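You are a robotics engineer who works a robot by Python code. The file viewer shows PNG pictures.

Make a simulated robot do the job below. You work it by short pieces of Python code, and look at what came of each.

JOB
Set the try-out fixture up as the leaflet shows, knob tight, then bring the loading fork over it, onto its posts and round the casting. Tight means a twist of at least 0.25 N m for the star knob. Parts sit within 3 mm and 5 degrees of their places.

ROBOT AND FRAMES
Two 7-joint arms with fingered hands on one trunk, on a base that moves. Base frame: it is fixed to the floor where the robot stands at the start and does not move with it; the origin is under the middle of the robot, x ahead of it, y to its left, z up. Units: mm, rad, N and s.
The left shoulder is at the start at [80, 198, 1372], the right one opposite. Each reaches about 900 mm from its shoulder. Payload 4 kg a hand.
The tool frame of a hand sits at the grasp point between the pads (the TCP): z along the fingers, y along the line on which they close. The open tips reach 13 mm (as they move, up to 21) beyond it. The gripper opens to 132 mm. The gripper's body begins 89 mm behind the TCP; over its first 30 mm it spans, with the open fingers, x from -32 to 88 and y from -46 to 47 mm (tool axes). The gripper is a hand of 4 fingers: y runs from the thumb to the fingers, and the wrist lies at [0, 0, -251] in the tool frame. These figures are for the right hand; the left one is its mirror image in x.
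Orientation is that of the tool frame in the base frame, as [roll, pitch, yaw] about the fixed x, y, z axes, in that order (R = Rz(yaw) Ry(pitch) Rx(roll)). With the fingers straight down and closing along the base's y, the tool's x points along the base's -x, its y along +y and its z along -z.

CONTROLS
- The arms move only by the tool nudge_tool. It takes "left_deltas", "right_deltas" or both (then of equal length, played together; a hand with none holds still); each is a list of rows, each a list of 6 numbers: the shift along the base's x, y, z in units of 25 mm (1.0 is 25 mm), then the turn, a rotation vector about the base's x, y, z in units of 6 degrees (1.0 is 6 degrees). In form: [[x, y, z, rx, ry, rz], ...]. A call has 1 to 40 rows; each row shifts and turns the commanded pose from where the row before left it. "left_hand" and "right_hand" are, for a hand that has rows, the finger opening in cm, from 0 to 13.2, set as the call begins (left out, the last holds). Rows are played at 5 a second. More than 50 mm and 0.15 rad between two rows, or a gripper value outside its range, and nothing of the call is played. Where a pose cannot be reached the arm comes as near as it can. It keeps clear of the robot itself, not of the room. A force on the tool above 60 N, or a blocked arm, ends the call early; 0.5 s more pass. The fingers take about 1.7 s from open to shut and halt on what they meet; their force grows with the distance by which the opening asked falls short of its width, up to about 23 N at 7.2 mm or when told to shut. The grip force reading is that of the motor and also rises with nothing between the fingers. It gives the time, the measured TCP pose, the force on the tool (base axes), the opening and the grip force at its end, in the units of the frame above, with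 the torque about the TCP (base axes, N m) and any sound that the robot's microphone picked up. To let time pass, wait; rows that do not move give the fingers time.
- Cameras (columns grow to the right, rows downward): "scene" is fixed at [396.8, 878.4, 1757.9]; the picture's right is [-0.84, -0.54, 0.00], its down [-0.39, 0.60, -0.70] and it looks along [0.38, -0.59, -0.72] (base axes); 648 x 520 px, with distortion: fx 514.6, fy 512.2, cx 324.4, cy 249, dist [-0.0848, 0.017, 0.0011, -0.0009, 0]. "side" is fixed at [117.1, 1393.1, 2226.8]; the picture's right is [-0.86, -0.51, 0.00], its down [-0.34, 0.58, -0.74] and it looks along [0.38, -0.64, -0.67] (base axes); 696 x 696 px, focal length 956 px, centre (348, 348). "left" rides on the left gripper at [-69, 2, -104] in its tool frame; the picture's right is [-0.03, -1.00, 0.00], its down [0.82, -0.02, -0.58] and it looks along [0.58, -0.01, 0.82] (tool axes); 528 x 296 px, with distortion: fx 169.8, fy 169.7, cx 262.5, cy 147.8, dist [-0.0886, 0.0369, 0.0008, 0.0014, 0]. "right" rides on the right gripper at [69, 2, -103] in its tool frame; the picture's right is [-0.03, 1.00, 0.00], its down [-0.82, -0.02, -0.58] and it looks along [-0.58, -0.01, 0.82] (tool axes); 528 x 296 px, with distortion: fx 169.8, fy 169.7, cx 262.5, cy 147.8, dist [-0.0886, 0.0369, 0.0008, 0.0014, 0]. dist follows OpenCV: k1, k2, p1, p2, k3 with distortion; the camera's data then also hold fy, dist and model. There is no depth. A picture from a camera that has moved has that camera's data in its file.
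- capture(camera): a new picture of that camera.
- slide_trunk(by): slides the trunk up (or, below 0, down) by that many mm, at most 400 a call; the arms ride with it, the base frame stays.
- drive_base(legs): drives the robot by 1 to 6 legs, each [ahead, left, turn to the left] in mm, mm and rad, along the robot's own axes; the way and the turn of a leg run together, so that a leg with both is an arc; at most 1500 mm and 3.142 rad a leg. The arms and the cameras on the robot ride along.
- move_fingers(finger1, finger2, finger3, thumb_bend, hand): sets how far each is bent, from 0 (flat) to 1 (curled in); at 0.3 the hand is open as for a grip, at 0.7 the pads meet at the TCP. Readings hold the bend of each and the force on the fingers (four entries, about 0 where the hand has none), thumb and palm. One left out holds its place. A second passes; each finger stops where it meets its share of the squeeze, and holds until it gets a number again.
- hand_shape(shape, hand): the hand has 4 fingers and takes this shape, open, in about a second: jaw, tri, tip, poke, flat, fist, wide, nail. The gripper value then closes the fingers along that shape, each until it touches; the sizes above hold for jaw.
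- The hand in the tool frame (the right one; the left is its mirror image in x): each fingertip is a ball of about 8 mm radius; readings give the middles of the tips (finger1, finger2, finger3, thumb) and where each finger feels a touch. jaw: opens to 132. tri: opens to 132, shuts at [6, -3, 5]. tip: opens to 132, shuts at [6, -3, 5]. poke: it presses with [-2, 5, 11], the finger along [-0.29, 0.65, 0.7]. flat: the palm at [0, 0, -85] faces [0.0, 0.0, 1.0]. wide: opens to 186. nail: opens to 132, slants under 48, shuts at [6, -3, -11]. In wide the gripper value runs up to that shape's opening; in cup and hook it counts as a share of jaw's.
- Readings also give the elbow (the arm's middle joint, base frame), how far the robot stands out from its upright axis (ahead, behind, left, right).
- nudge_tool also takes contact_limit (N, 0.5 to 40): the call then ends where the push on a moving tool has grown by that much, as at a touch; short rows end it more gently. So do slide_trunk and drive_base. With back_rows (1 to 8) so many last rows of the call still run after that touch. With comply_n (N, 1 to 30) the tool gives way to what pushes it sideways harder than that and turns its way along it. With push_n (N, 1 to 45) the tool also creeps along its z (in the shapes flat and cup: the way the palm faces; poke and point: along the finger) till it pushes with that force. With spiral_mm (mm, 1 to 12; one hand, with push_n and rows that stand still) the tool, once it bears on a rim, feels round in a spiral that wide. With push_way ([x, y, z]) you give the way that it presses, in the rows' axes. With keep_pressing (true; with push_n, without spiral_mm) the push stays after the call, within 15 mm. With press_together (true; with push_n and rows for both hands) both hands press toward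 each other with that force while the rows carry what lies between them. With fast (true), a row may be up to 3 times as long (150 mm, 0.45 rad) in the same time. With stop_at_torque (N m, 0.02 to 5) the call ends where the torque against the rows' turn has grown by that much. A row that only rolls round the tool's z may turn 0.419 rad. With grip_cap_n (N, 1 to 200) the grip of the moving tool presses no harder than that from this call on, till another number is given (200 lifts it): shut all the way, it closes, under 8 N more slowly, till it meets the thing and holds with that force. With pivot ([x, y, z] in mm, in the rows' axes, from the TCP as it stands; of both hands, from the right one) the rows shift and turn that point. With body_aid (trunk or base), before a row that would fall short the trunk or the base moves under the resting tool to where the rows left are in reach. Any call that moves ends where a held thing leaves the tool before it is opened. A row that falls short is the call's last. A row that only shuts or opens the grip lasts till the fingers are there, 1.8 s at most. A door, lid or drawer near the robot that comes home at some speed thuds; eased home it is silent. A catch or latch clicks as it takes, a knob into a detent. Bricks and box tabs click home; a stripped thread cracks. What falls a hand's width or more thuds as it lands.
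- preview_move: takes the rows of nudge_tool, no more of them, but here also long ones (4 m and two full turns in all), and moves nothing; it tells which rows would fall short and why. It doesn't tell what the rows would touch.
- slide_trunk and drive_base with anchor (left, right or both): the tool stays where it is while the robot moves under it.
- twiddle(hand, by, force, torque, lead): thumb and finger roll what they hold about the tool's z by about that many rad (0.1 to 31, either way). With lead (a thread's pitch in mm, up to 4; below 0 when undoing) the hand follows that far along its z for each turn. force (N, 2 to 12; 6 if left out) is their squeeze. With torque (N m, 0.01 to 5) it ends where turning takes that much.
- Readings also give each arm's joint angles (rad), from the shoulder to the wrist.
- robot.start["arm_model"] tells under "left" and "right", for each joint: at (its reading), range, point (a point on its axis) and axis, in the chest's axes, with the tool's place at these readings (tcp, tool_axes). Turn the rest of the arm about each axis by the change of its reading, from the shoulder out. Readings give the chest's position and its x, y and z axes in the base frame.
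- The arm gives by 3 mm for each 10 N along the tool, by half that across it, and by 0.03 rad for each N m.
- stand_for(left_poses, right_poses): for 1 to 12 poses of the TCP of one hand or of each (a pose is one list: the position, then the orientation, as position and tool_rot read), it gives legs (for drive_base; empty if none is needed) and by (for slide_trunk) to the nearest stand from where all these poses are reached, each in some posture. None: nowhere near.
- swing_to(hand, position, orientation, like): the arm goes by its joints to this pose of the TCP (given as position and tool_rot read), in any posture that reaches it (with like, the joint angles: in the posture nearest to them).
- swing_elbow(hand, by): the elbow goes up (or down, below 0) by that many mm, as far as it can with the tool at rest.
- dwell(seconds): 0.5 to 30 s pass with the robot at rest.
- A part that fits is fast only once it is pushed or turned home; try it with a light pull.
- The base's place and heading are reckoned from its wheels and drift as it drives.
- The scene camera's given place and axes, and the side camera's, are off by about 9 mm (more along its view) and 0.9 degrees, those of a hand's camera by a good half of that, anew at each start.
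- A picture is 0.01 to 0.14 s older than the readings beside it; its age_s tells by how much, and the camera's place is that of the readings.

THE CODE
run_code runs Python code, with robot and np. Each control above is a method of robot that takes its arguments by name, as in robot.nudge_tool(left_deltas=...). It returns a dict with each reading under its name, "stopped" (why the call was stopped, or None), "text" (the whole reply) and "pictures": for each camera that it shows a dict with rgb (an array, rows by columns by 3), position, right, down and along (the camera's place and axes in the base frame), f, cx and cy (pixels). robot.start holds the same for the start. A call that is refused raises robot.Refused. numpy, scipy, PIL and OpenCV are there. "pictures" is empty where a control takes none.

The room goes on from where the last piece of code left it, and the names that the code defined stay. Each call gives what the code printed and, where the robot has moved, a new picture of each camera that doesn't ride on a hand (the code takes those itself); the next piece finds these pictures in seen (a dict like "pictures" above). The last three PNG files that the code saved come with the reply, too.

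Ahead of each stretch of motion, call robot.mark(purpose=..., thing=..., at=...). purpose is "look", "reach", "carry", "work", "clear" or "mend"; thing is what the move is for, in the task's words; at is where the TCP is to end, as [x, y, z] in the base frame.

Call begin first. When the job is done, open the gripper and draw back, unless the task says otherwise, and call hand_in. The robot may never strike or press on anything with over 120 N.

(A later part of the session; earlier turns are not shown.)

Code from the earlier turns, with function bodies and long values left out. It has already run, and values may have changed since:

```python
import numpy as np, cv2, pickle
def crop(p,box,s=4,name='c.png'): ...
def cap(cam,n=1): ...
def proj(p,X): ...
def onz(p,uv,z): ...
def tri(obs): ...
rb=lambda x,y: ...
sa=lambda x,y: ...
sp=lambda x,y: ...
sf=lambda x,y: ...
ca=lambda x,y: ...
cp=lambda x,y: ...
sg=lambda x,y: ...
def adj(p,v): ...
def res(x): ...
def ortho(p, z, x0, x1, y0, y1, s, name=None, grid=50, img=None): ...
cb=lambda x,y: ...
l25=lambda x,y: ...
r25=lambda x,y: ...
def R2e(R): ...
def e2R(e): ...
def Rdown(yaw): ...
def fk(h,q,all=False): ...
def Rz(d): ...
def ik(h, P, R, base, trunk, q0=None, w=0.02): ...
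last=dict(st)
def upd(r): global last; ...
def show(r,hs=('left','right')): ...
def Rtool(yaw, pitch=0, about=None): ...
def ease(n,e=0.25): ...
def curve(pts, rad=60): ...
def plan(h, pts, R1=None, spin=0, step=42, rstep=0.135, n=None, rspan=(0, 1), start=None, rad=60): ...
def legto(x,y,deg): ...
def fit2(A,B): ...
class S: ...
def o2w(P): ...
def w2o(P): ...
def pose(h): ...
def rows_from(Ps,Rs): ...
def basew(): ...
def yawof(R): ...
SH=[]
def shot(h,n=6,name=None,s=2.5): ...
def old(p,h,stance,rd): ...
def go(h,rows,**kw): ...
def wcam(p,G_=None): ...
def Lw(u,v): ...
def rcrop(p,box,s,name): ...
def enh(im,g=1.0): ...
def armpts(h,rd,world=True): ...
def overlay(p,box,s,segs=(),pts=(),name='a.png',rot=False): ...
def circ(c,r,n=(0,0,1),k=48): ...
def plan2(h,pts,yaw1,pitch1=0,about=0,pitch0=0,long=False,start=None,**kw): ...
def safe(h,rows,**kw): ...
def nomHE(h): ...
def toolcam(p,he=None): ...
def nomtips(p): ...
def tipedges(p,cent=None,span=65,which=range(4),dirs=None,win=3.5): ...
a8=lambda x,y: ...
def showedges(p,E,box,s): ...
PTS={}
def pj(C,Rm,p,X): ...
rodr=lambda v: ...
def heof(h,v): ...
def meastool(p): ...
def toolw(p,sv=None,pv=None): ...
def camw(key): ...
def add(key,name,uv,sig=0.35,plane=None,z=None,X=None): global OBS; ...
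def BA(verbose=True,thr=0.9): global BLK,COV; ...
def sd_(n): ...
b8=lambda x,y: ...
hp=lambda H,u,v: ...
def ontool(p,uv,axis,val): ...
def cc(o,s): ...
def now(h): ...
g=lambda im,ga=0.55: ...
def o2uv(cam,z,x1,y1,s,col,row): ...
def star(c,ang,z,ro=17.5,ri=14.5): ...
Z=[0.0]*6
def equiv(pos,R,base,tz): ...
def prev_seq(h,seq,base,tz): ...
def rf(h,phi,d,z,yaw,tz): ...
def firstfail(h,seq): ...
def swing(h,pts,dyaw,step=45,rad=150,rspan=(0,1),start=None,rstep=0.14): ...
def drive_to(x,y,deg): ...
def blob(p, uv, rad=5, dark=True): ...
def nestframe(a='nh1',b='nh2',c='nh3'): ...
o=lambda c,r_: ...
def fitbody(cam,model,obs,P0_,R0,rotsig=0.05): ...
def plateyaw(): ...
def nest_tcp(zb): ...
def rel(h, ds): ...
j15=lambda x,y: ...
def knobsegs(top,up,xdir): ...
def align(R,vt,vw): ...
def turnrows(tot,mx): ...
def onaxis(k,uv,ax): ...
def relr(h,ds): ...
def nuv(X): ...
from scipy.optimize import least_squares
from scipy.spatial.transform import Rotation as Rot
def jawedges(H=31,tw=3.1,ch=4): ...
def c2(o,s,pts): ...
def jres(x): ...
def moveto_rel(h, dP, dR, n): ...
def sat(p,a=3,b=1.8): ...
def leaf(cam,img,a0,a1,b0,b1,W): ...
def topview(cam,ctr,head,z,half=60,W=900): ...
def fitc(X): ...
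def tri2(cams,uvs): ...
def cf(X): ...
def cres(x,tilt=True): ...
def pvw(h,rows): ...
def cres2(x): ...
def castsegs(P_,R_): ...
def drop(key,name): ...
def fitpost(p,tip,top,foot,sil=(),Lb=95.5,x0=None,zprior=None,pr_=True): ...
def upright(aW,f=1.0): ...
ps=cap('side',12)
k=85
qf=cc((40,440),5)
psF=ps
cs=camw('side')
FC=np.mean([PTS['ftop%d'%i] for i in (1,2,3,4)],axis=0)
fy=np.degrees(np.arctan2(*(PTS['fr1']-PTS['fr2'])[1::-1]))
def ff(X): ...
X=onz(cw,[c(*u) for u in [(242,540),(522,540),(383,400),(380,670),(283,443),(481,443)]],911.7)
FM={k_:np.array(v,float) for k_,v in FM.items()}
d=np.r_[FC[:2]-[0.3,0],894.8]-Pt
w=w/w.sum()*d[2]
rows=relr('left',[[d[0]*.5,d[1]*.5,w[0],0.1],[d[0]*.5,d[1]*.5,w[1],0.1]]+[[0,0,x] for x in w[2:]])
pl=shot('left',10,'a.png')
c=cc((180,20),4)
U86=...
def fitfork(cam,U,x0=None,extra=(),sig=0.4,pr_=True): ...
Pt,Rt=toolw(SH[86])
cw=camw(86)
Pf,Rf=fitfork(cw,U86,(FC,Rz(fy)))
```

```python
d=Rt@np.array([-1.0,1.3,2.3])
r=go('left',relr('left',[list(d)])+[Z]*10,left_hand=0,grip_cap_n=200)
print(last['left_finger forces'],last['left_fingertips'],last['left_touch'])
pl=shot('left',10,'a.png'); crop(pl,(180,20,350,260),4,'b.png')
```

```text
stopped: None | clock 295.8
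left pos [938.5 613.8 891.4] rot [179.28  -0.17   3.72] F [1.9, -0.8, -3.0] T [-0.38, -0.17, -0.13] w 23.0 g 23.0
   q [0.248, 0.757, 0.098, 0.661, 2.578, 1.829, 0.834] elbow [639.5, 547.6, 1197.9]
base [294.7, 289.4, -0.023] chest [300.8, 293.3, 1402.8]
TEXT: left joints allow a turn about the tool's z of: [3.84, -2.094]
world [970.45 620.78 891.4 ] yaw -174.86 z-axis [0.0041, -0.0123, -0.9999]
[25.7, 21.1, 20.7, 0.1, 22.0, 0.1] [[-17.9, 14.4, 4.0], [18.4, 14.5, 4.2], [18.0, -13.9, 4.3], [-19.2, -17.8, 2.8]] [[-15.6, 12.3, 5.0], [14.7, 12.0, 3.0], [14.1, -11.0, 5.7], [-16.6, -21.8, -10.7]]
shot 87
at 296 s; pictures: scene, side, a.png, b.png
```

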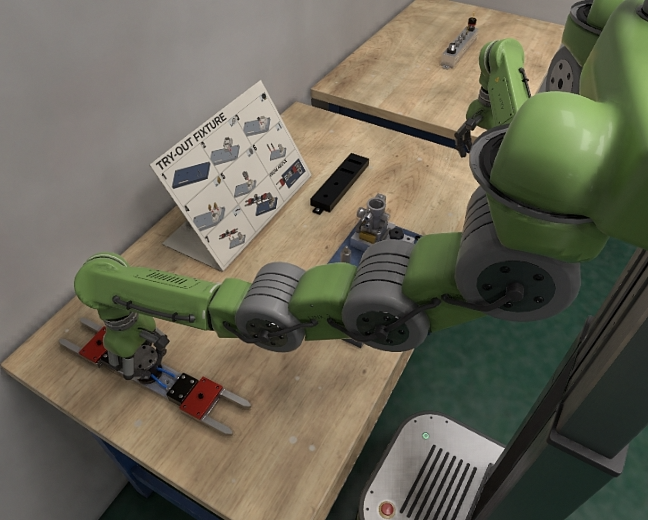

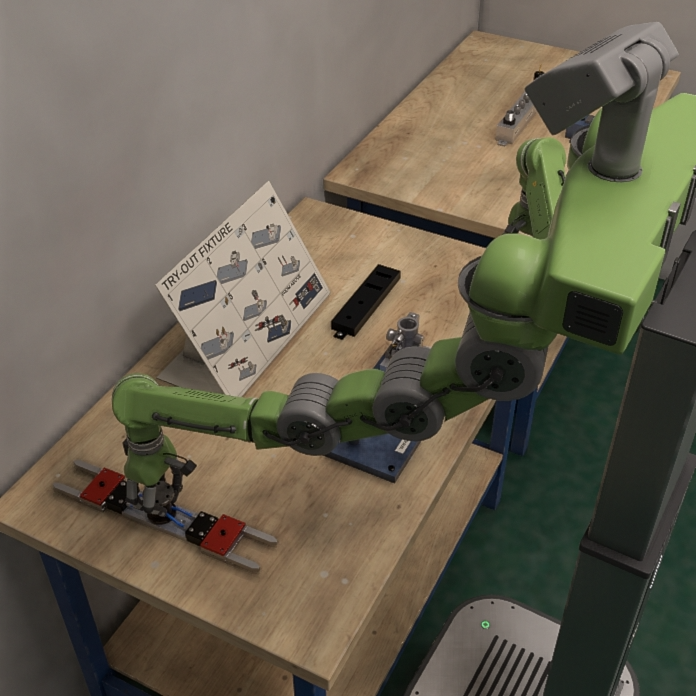

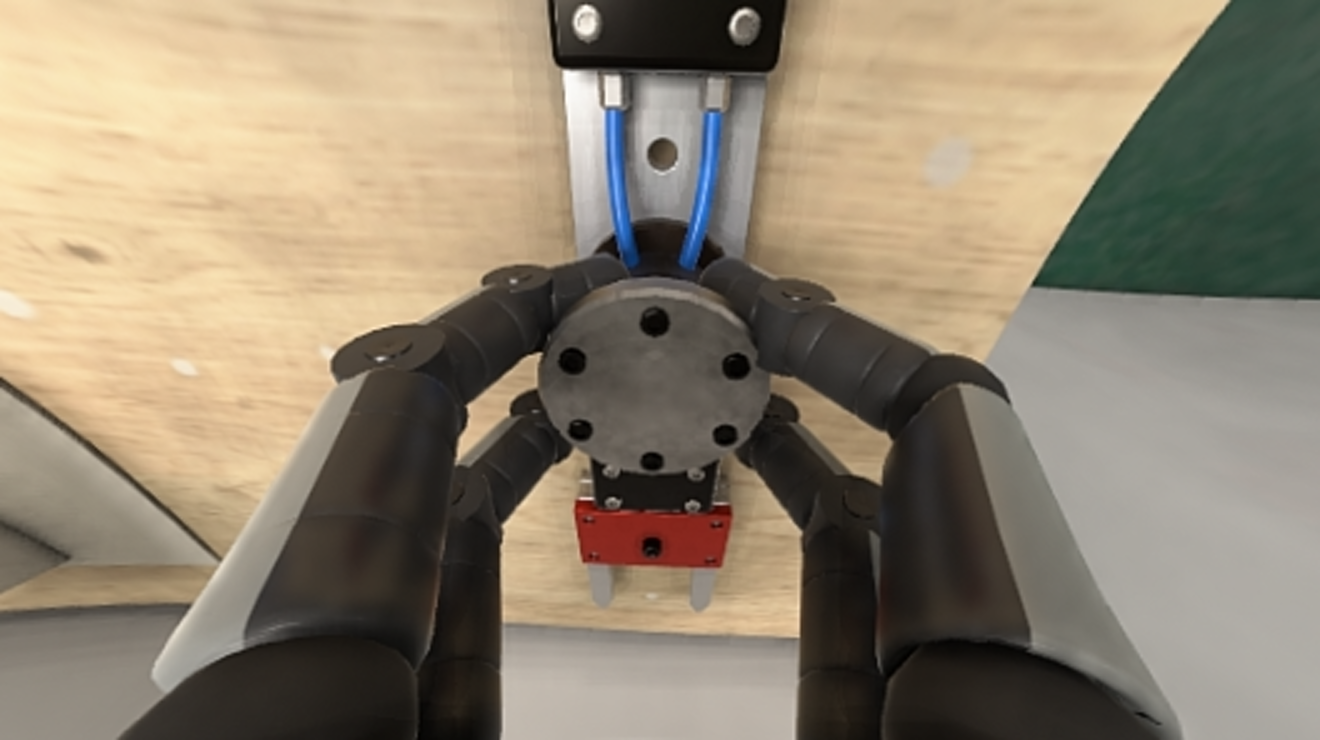

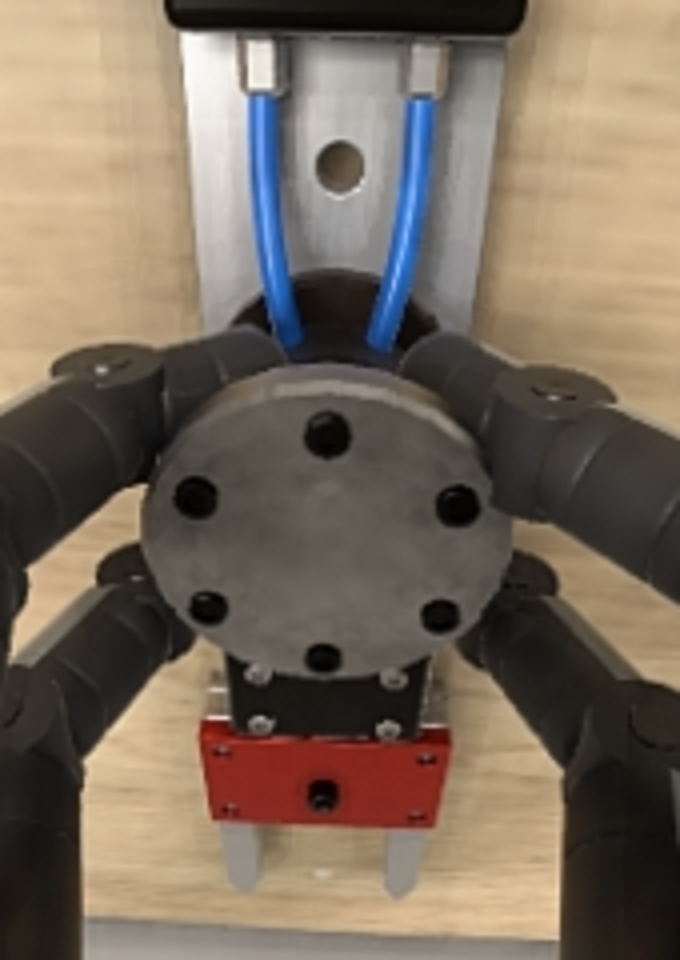

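```python
robot.mark(purpose='carry',thing='loading fork',at=list(map(float,w2o((PTS['hA']+PTS['hB'])/2+[0,0,147.5]))))
r=go('left',relr('left',[[0,0,3],[0,0,5],[0,0,7],[0,0,7],[0,0,5]]))
print(last['left_finger forces'],last['left_fingertips'],last['left_touch'])
pl=shot('left',10,'a.png'); crop(pl,(180,0,350,260),4,'b.png')
```

```text
stopped: None | clock 297.9
left pos [937.8 612.4 921.2] rot [179.91   0.06   3.95] F [-0.2, -0.2, -18.7] T [-0.01, 0.0, 0.0] w 22.0 g 22.6
   q [0.243, 0.695, 0.195, 0.733, 2.492, 1.979, 0.768] elbow [635.0, 544.5, 1195.2]
base [294.7, 289.4, -0.023] chest [301.1, 293.4, 1403.5]
TEXT: left joints allow a turn about the tool's z of: [3.84, -2.269]
world [969.78 619.36 921.2 ] yaw -174.63 z-axis [-0.0008, -0.0017, -1.0]
[28.5, 25.7, 21.9, 0.1, 23.5, 0.0] [[-17.9, 14.4, 4.0], [18.4, 14.5, 4.2], [18.0, -13.9, 4.3], [-19.5, -16.8, 3.5]] [[-15.2, 13.3, 4.7], [15.5, 16.5, -0.5], [13.9, -11.5, 5.9], [-17.0, -20.0, -10.8]]
shot 88
at 298 s; pictures: scene, side, a.png, b.png
```

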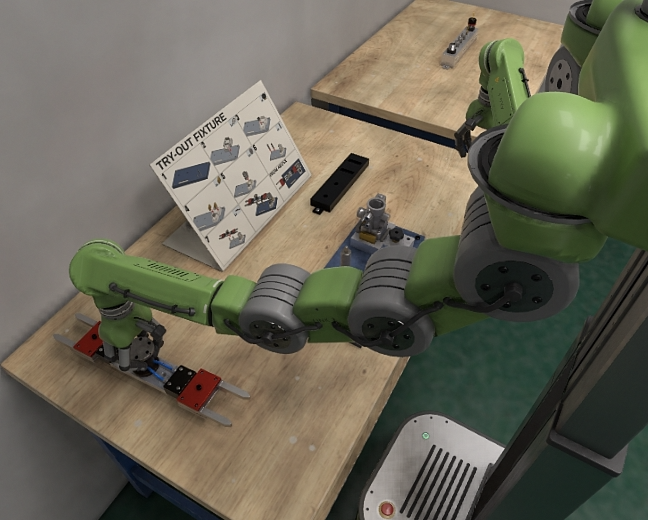

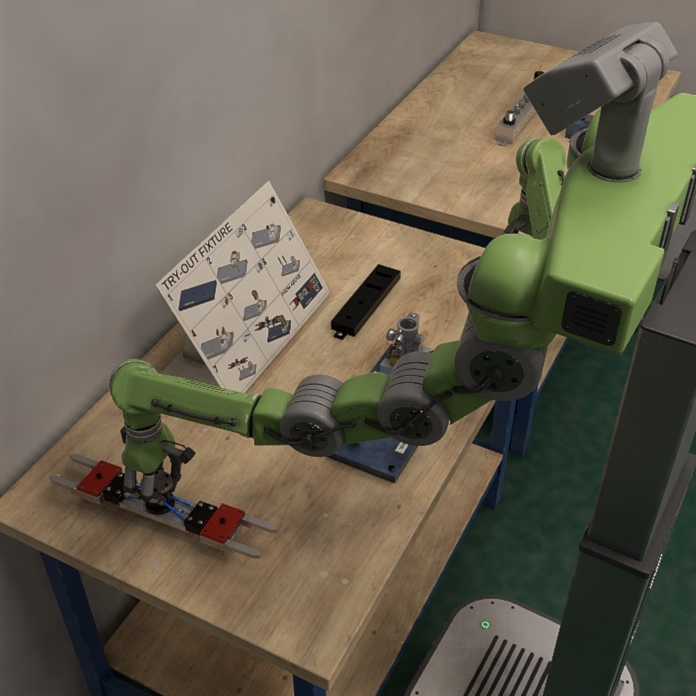

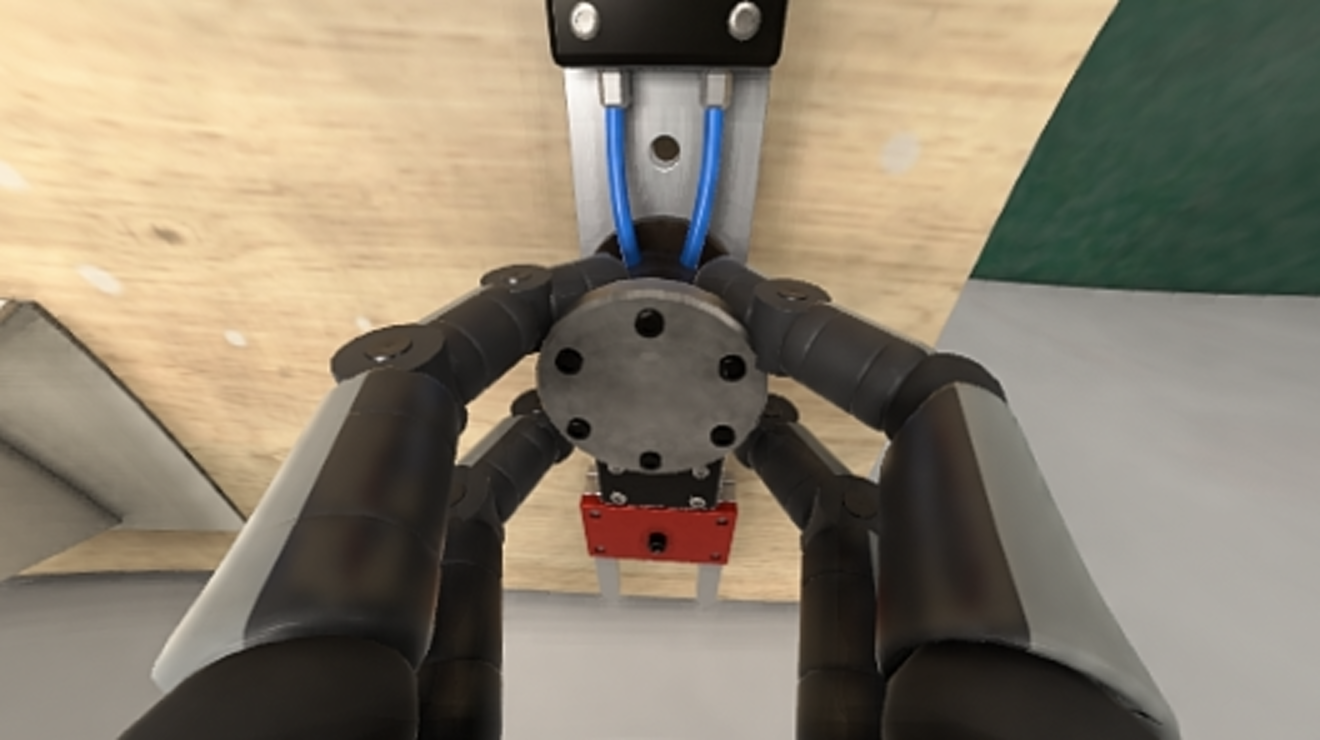

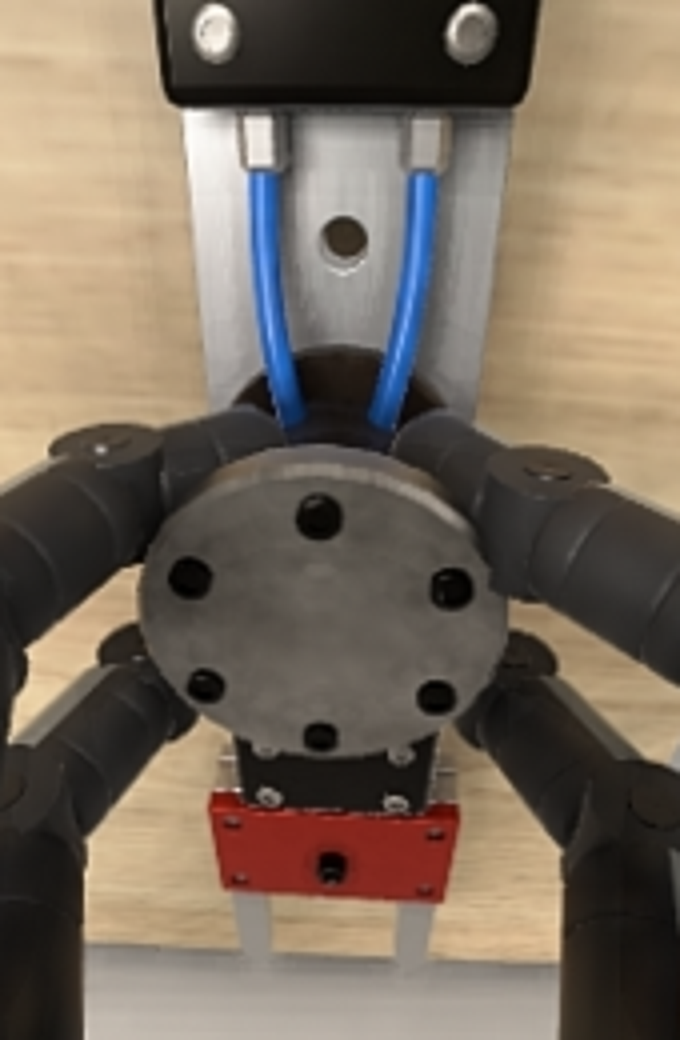

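```python
cw=camw(86)
def r3(x):
    return ((proj(cw,np.array([np.r_[x[:2],839.6]+Rz(x[2])@FM[n_] for n_ in U86]))-np.array(list(U86.values())))).ravel()
s3_=least_squares(r3,[971.3,619,5.]); print(s3_.x,s3_.fun.round(1))
P86=np.r_[s3_.x[:2],839.6]; R86=Rz(s3_.x[2]); FM0={k_:v.copy() for k_,v in FM.items()}
for n_ in ['fr1','tipL','tipR']:
    FM[n_]=R86.T@(onz(cw,U86[n_],839.6+FM0[n_][2])[0]-P86); print(n_,FM[n_].round(1))
c=cc((180,0),4)
U88={'fb0':c(319,516),'fb1':c(452,589),'fb2':c(436,696),'fb3':c(320,737),'fb4':c(205,686),'fb5':c(190,577),'hole':c(343,243),'scrA':c(214,33),'scrB':c(472,33),
     'fr1':c(332,868),'r1a':c(221,891),'r1b':c(443,902)}
Pt,Rt=toolw(SH[88]); Pf,Rf=fitfork(camw(88),U88,(Pt-[0,0,52],Rz(5)))
print(Pf,Rot.from_matrix(Rf).as_euler('xyz',degrees=True)); Tf=(Rt.T@(Pf-Pt),Rt.T@Rf); print(Tf[0])
PF=(PTS['hA']+PTS['hB'])/2; PF[2]=955.2; fyaw=np.degrees(np.arctan2(*(PTS['hA']-PTS['hB'])[1::-1])); print(PF,fyaw)
Rdes=Rz(fyaw)@Tf[1].T; Pdes=PF-Rdes@Tf[0]; print(Pdes,yawof(Rdes),Rdes[:,2])
def simrows(h,rows):
    P_,R_=pose(h); out=[]; a0=np.array(o2w(np.zeros(3))); f=lambda v:np.array(o2w(np.array(v,float)))-a0
    for r_ in rows:
        P_=P_+f(np.array(r_[:3])*25); R_=Rot.from_rotvec(f(np.array(r_[3:])*np.radians(6))).as_matrix()@R_; out.append((P_,R_))
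    return out
pts=[np.array([900,560,1020.]),np.array([815,400,1052.]),Pdes+[0,0,36]]
rows=plan('left',pts,R1=Rdes,step=24,rstep=0.085,rad=90,rspan=(0.08,0.9)); print(len(rows),pvw('left',rows+rel('left',[[0,0,-36]])))
for P_,R_ in simrows('left',rows):
    F_=P_+R_@Tf[0]; Q=R_@Tf[1]; print(F_.round(0),'far',(F_+Q@[220,0,6]).round(0),'near',(F_+Q@[-220,0,6]).round(0))
```

```text
[971.33 618.64   5.21] [ 0.2  0.2 -0.5  0.5  0.   0.1 -0.   0.1  0.4  0.7  0.3  0.1 -0.1 -0.1 -0.3 -0.2  0.  -0.2  0.2 -0.3  0.3 -0.5  0.   0.7 -0.4 -1.   0.  -0.8  0.7 -1.1 -0.9 -0.7]
fr1 [127.9  -0.   29. ]
tipL [223.9 -31.9  16. ]
tipR [222.2  32.2  16. ]
res [ 0.2  0.6 -1.2 -0.7 -0.4  0.5  0.1 -0.   0.9  0.1  0.9  0.5 -0.  -0.5  1.3 -0.5 -1.4 -0.4 -0.7  1.1 -0.5 -1.   0.8  0.3] sd [0.12 0.19 0.17 0.18 0.1  0.08]
[968.57 620.15 869.4 ] [2.59 0.88 6.13]
[-0.99 -1.87 51.74]
[758.72 250.87 955.2 ] -86.97148915259463
[ 759.24  250.64 1006.98] 92.24774591951174 [-0.05 -0.02 -1.  ]
29 every row is in reach
[966. 619. 873.] far [1185.  643.  875.] near [748. 595. 882.]
[963. 616. 878.] far [1181.  639.  881.] near [744. 592. 887.]
[958. 612. 885.] far [1176.  635.  888.] near [739. 588. 894.]
[951. 606. 894.] far [1170.  630.  897.] near [733. 582. 903.]
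[943. 599. 905.] far [1163.  612.  908.] near [724. 586. 915.]
[934. 591. 918.] far [1154.  587.  920.] near [714. 594. 927.]
[924. 580. 931.] far [1143.  558.  933.] near [705. 602. 941.]
[913. 568. 943.] far [1130.  528.  945.] near [697. 608. 953.]
[903. 555. 953.] far [1115.  497.  955.] near [691. 613. 963.]
[893. 541. 962.] far [1099.  465.  964.] near [686. 616. 973.]
[883. 526. 970.] far [1082.  433.  972.] near [683. 618. 980.]
[873. 510. 977.] far [1064.  401.  979.] near [682. 618. 987.]
[863. 493. 982.] far [1045.  369.  984.] near [682. 617. 992.]
[854. 476. 985.] far [1025.  337.  987.] near [684. 615. 995.]
[845. 459. 988.] far [1004.  306.  991.] near [687. 611. 998.]
[837. 441. 991.] far [982. 276. 994.] near [ 691.  606. 1000.]
[828. 423. 993.] far [959. 246. 996.] near [ 697.  600. 1002.]
[820. 405. 995.] far [935. 218. 998.] near [ 704.  592. 1003.]
[812. 387. 996.] far [911. 191. 999.] near [ 712.  583. 1004.]
[804. 369. 996.] far [ 887.  165. 1000.] near [ 721.  573. 1004.]
[796. 350. 996.] far [ 862.  141. 1001.] near [ 731.  560. 1004.]
[789. 332. 996.] far [ 837.  117. 1001.] near [ 741.  547. 1003.]
[782. 313. 995.] far [ 812.   96. 1000.] near [ 752.  531. 1002.]
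[776. 297. 994.] far [ 789.   77. 1000.] near [ 762.  516. 1000.]
[770. 282. 993.] far [782.  63. 999.] near [759. 502. 999.]
[766. 271. 992.] far [778.  51. 998.] near [754. 490. 998.]
[763. 262. 992.] far [774.  42. 998.] near [751. 481. 998.]
[760. 255. 991.] far [772.  35. 997.] near [749. 475. 997.]
[759. 251. 991.] far [770.  31. 997.] near [747. 471. 997.]
at 298 s; pictures: scene, side
```

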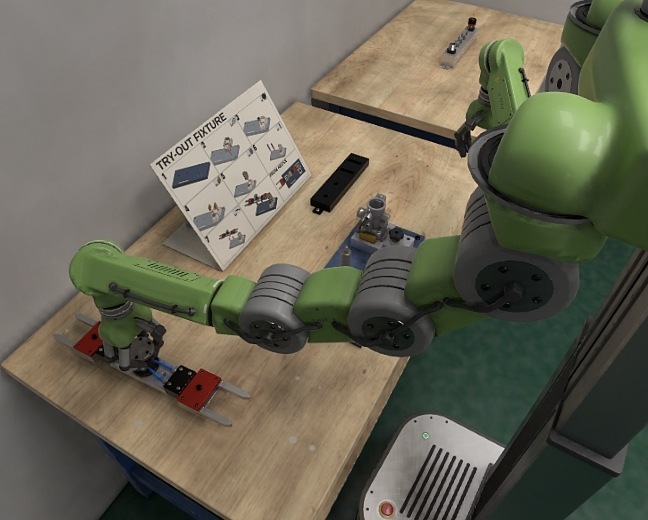

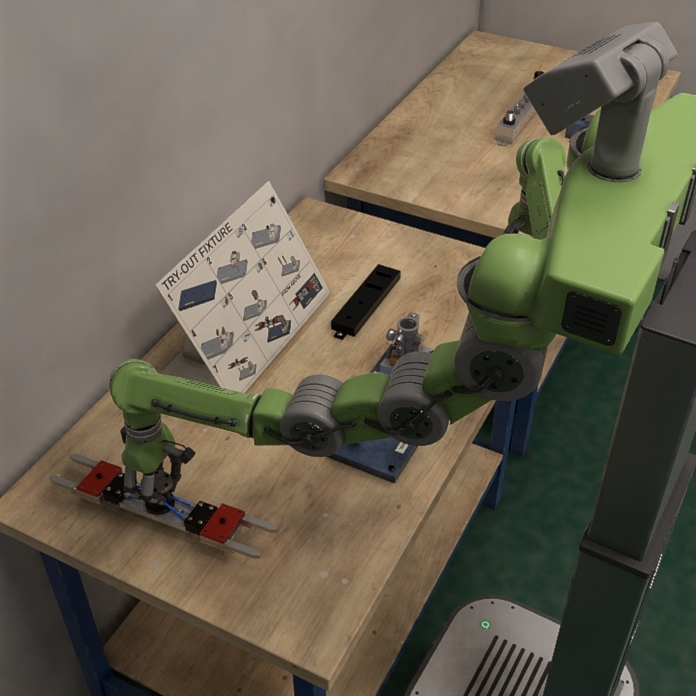

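```python
r=safe('left',rows)
print(last['left_finger forces'],last['left_fingertips'],last['left_touch'])
pl=shot('left',10,'a.png'); crop(pl,(180,0,350,270),4,'b.png')
ps=cap('side',10); crop(ps,(270,290,470,490),5,'c.png')
```

```text
29 rows
stopped: None | clock 304.6
left pos [ 718.   250.9 1043.7] rot [177.5   -0.74 -89.55] F [0.9, 0.4, -17.8] T [-0.03, -0.03, 0.02] w 21.6 g 22.4
   q [-0.569, -0.248, 1.347, 0.899, 1.997, 2.74, -0.567] elbow [485.3, 418.8, 1201.2]
base [294.7, 289.4, -0.023] chest [299.3, 291.6, 1408.0]
TEXT: left joints allow a turn about the tool's z of: [2.618, -3.665]
world [ 759.01  252.53 1043.7 ] yaw 91.87 z-axis [-0.0431, -0.0144, -0.999]
[29.9, 28.4, 24.1, 0.0, 24.7, 0.0] [[-17.9, 14.4, 4.0], [18.4, 14.5, 4.2], [18.0, -13.9, 4.3], [-19.3, -16.2, 2.7]] [[-15.2, 12.6, 3.5], [15.9, 15.8, -1.5], [13.5, -11.5, 7.4], [-17.3, -20.1, -11.0]]
shot 89
at 305 s; pictures: scene, side, a.png, b.png, c.png
```

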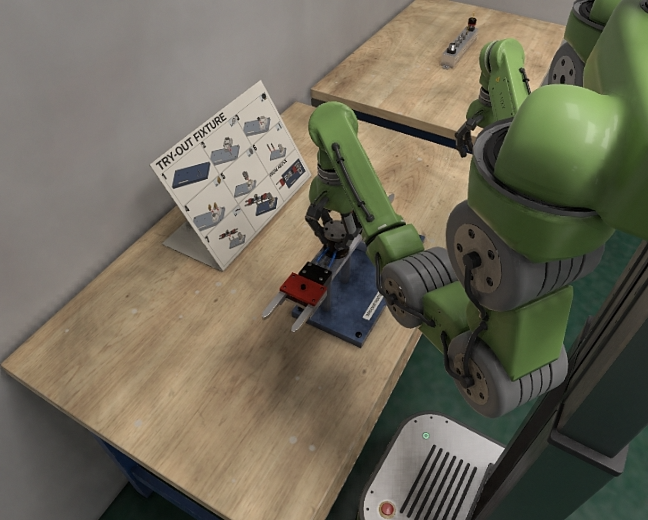

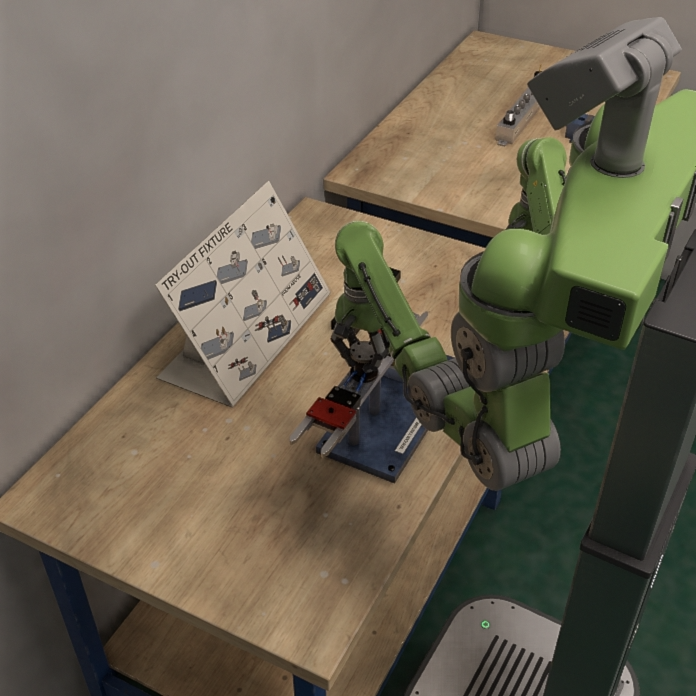

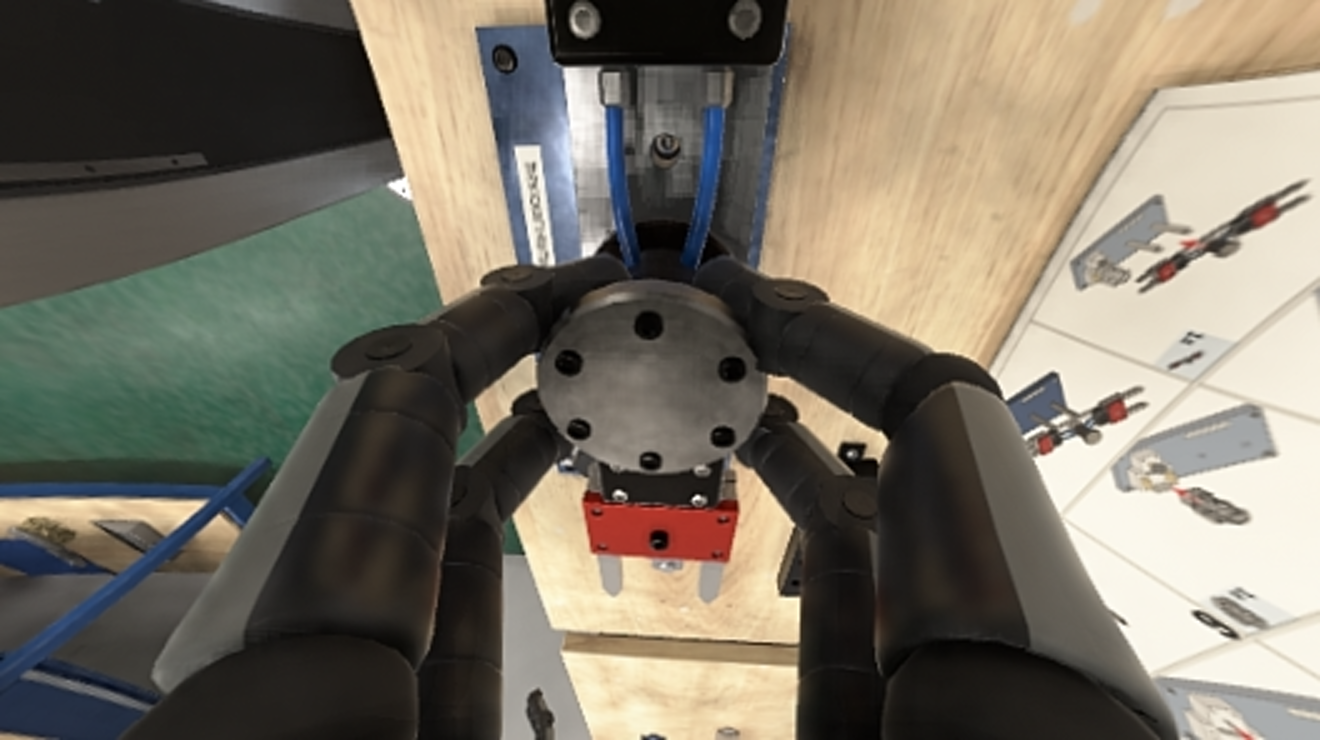

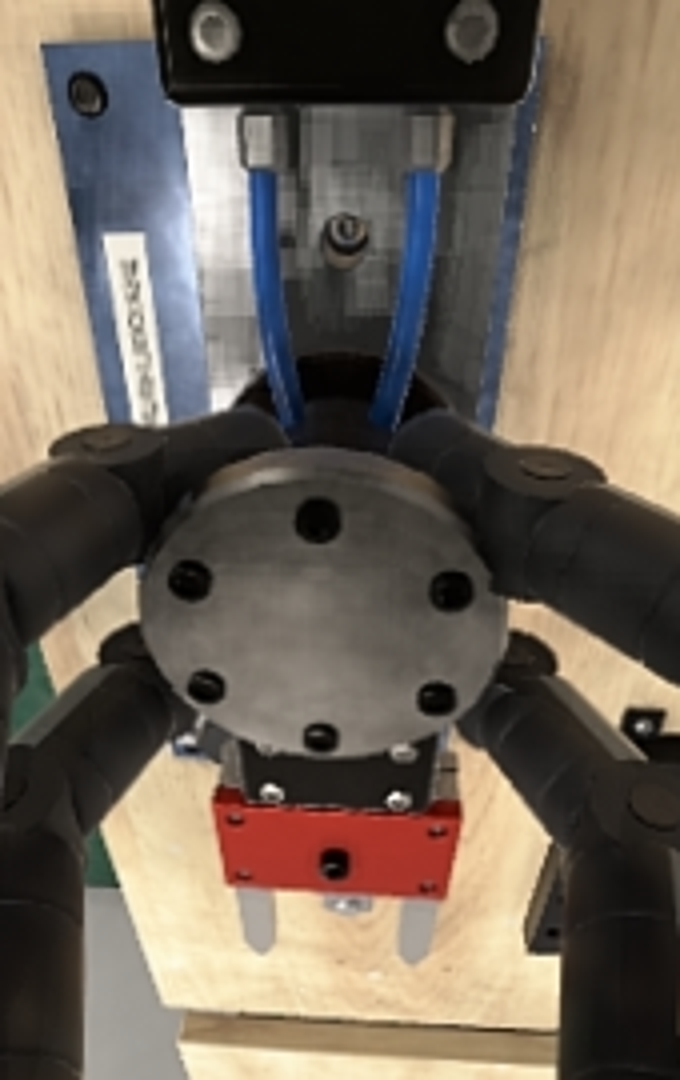

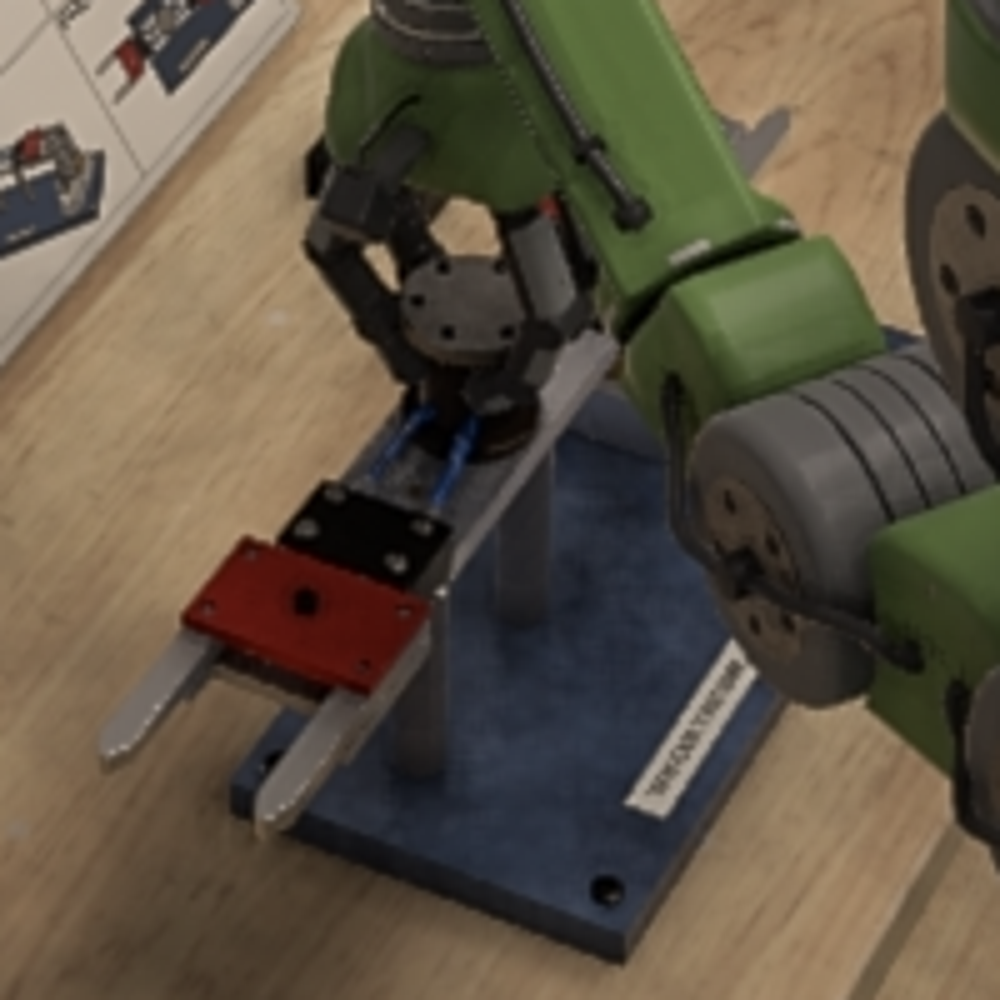

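```python
k=89; c=cc((180,0),4); qs=cc((270,290),5)
circP=onz(camw(69),cc((185,25),6)(477,677),977.5)[0]; print('circ',nuv(circP))
add(k,'pc2',c(42,42),0.5); add(k,'b2',c(87,93),0.5); add(k,'lab1',c(104,234),0.5); add(k,'lab2',c(143,233),0.5); add(k,'L3',l25(1156,89),1.0)
for n_ in ['s18','k1','s1','s13','s17','rk3','rk1','s5','s3']: print(n_,(proj(camw(89),PTS[n_][None])[0]*2.5+.75).round())
BA(False); Pt,Rt=toolw(SH[89]); cw=camw(89); print(Pt,pose('left')[0],yawof(Rt))
U89={'fb0':c(318,520),'fb1':c(452,592),'fb2':c(437,697),'fb3':c(320,737),'fb4':c(205,687),'fb5':c(190,579),'hole':c(345,241),'scrA':c(213,31),'scrB':c(473,31),
     'fr1':c(334,864),'r1a':c(225,884),'r1b':c(447,899),'tipL':c(261,955),'tipR':c(411,966)}
FM['r2a']=np.array([-153,-38.3,23.6]); FM['r2b']=np.array([-153,38.3,23.6]); FM['r2c']=np.array([-105.5,38.3,23.6]); FM['r2d']=np.array([-105.5,-38.3,23.6])
Pf,Rf=fitfork(cw,U89,(Pt+Rt@Tf[0],Rt@Tf[1]))
def fshow(Pf,Rf): print('fork',nuv(Pf),Rot.from_matrix(Rz(-fyaw)@Rf).as_euler('xyz',degrees=True).round(2),'holes',(nuv(Pf+Rf@[-45,0,0])-nuv(PTS['hB']))[:2].round(1),(nuv(Pf+Rf@[45,0,0])-nuv(PTS['hA']))[:2].round(1),'at tube',nuv(Pf+Rf@[195,0,6]))
fshow(Pf,Rf)
cs=camw('side'); ex=[(cs,'fr2',qs(305,601),.5),(cs,'r2b',qs(181,618),.6),(cs,'r2a',qs(368,688),.6),(cs,'r2d',qs(432,599),.6),(cs,'r2c',qs(243,535),.6),(cs,'scrA',qs(422,526),.6),(cs,'scrB',qs(335,495),.6),(cs,'tipL',qs(787,108),.8)]
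Pf2,Rf2=fitfork(cw,U89,(Pf,Rf),extra=ex); fshow(Pf2,Rf2)
print('pin',nuv(onz(cw,c(347,226),969)),nuv(PTS['hB']),'circ',nuv(onz(cw,c(347,905),977.5)))
crop(pl,(250,40,285,78),22,'a.png'); crop(pl,(225,190,305,250),12,'b.png')
```

```text
circ [ 61.9 -32.4 977.5]
s18 [769. 575.]
k1 [729. 605.]
s1 [559. 530.]
s13 [884. 618.]
s17 [559. 602.]
rk3 [824. 597.]
rk1 [779. 595.]
s5 [1087.    3.]
s3 [1188.   -6.]
[ 759.18  251.54 1042.87] [ 758.79  252.86 1043.7 ] 91.81429372200552
res [ 0.1  0.4 -1.7 -0.6 -1.2  0.8  0.3  0.2  1.4 -0.1  0.8  0.8 -0.1 -0.3  1.6 -0.2 -1.  -1.  -0.   0.4 -0.4 -0.6  0.1 -0.9 -1.   1.3  1.1  0. ] sd [0.17 0.11 0.16 0.08 0.16 0.07]
fork [ 58.3 196.6 991. ] [ 0.6   0.84 -0.22] holes [0.9 1.5] [0.5 1.6] at tube [ 57.6   1.5 994.2]
res [ 0.2  0.5 -1.5 -0.5 -1.1  0.9  0.4  0.2  1.4 -0.1  0.9  0.8  0.1 -0.5  1.9 -0.4 -0.6 -1.2 -0.   0.4 -0.4 -0.7  0.1 -1.  -1.1  1.1  1.1 -0.1  1.1 -0.4 -0.  -0.8  1.4  0.6  0.9  2.   1.  -0.5  0.6
  0.3  0.2 -0.4  2.  -0.8] sd [0.16 0.11 0.15 0.07 0.16 0.06]
fork [ 58.4 196.6 991.1] [ 0.63  0.86 -0.24] holes [1.  1.5] [0.5 1.6] at tube [ 57.6   1.6 994.1]
pin [ 57.5 240.  969. ] [ 57.6 240.1 859.6] circ [ 61.4 -27.6 977.5]
at 305 s; pictures: a.png, b.png
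```

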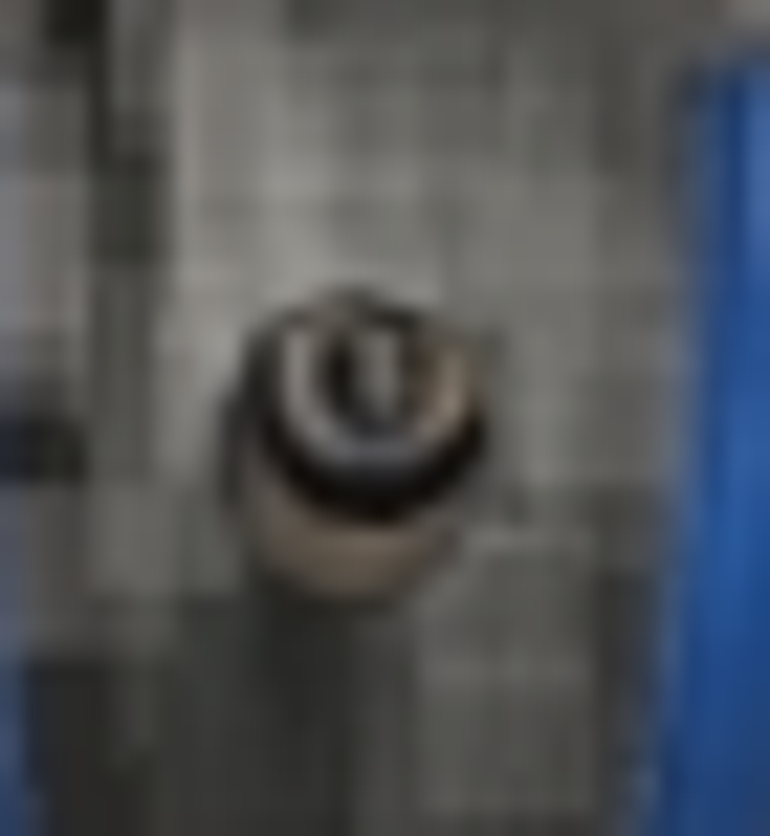

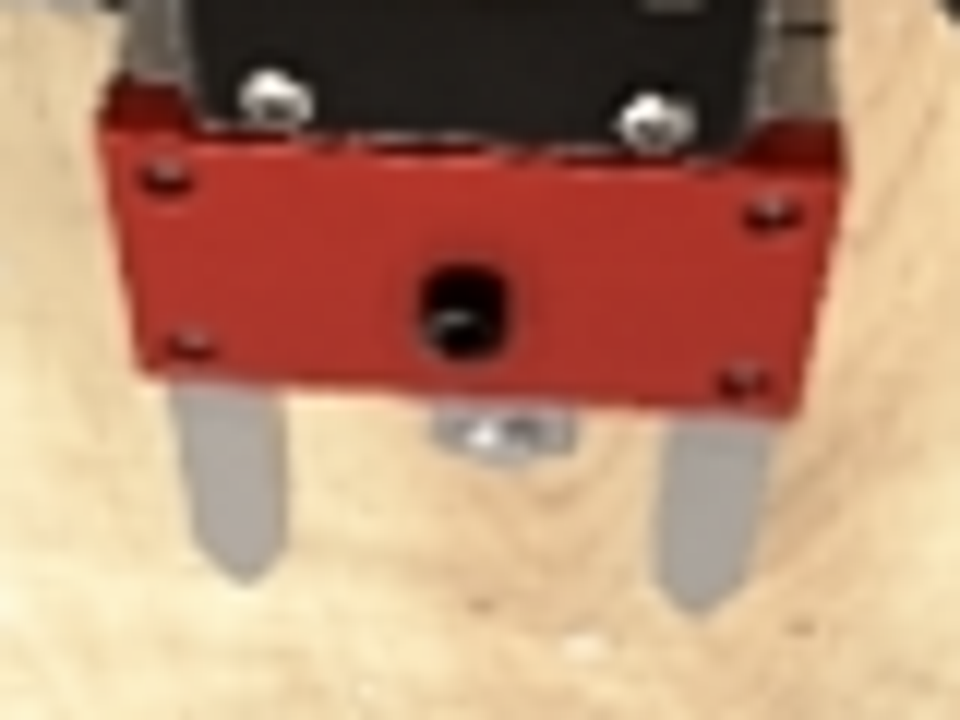

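```python
Tf=(Rt.T@(Pf2-Pt),Rt.T@Rf2)
PF=(PTS['hA']+PTS['hB'])/2; PF[2]=955.2
Rdes=Rz(fyaw)@Tf[1].T; Pdes=PF-Rdes@Tf[0]
rows=moveto_rel('left',Pdes+[0,0,22]-Pt,Rdes@Rt.T,4)
r=safe('left',rows)
pl=shot('left',10,'a.png'); crop(pl,(180,0,350,270),4,'b.png')
ps=cap('side',10); crop(ps,(270,290,470,490),5,'c.png')
```

```text
4 rows
stopped: None | clock 305.9
left pos [ 718.7  249.5 1028.8] rot [176.64  -1.55 -89.04] F [0.1, -0.2, -18.2] T [0.05, 0.02, -0.03] w 21.6 g 22.8
   q [-0.559, -0.244, 1.306, 0.904, 2.096, 2.651, -0.487] elbow [485.7, 423.8, 1196.9]
base [294.7, 289.4, -0.023] chest [299.0, 290.8, 1408.5]
TEXT: left joints allow a turn about the tool's z of: [2.618, -3.665]
world [ 759.52  251.48 1028.8 ] yaw 92.34 z-axis [-0.0574, -0.0293, -0.9979]
shot 90
at 306 s; pictures: scene, side, a.png, b.png, c.png
```

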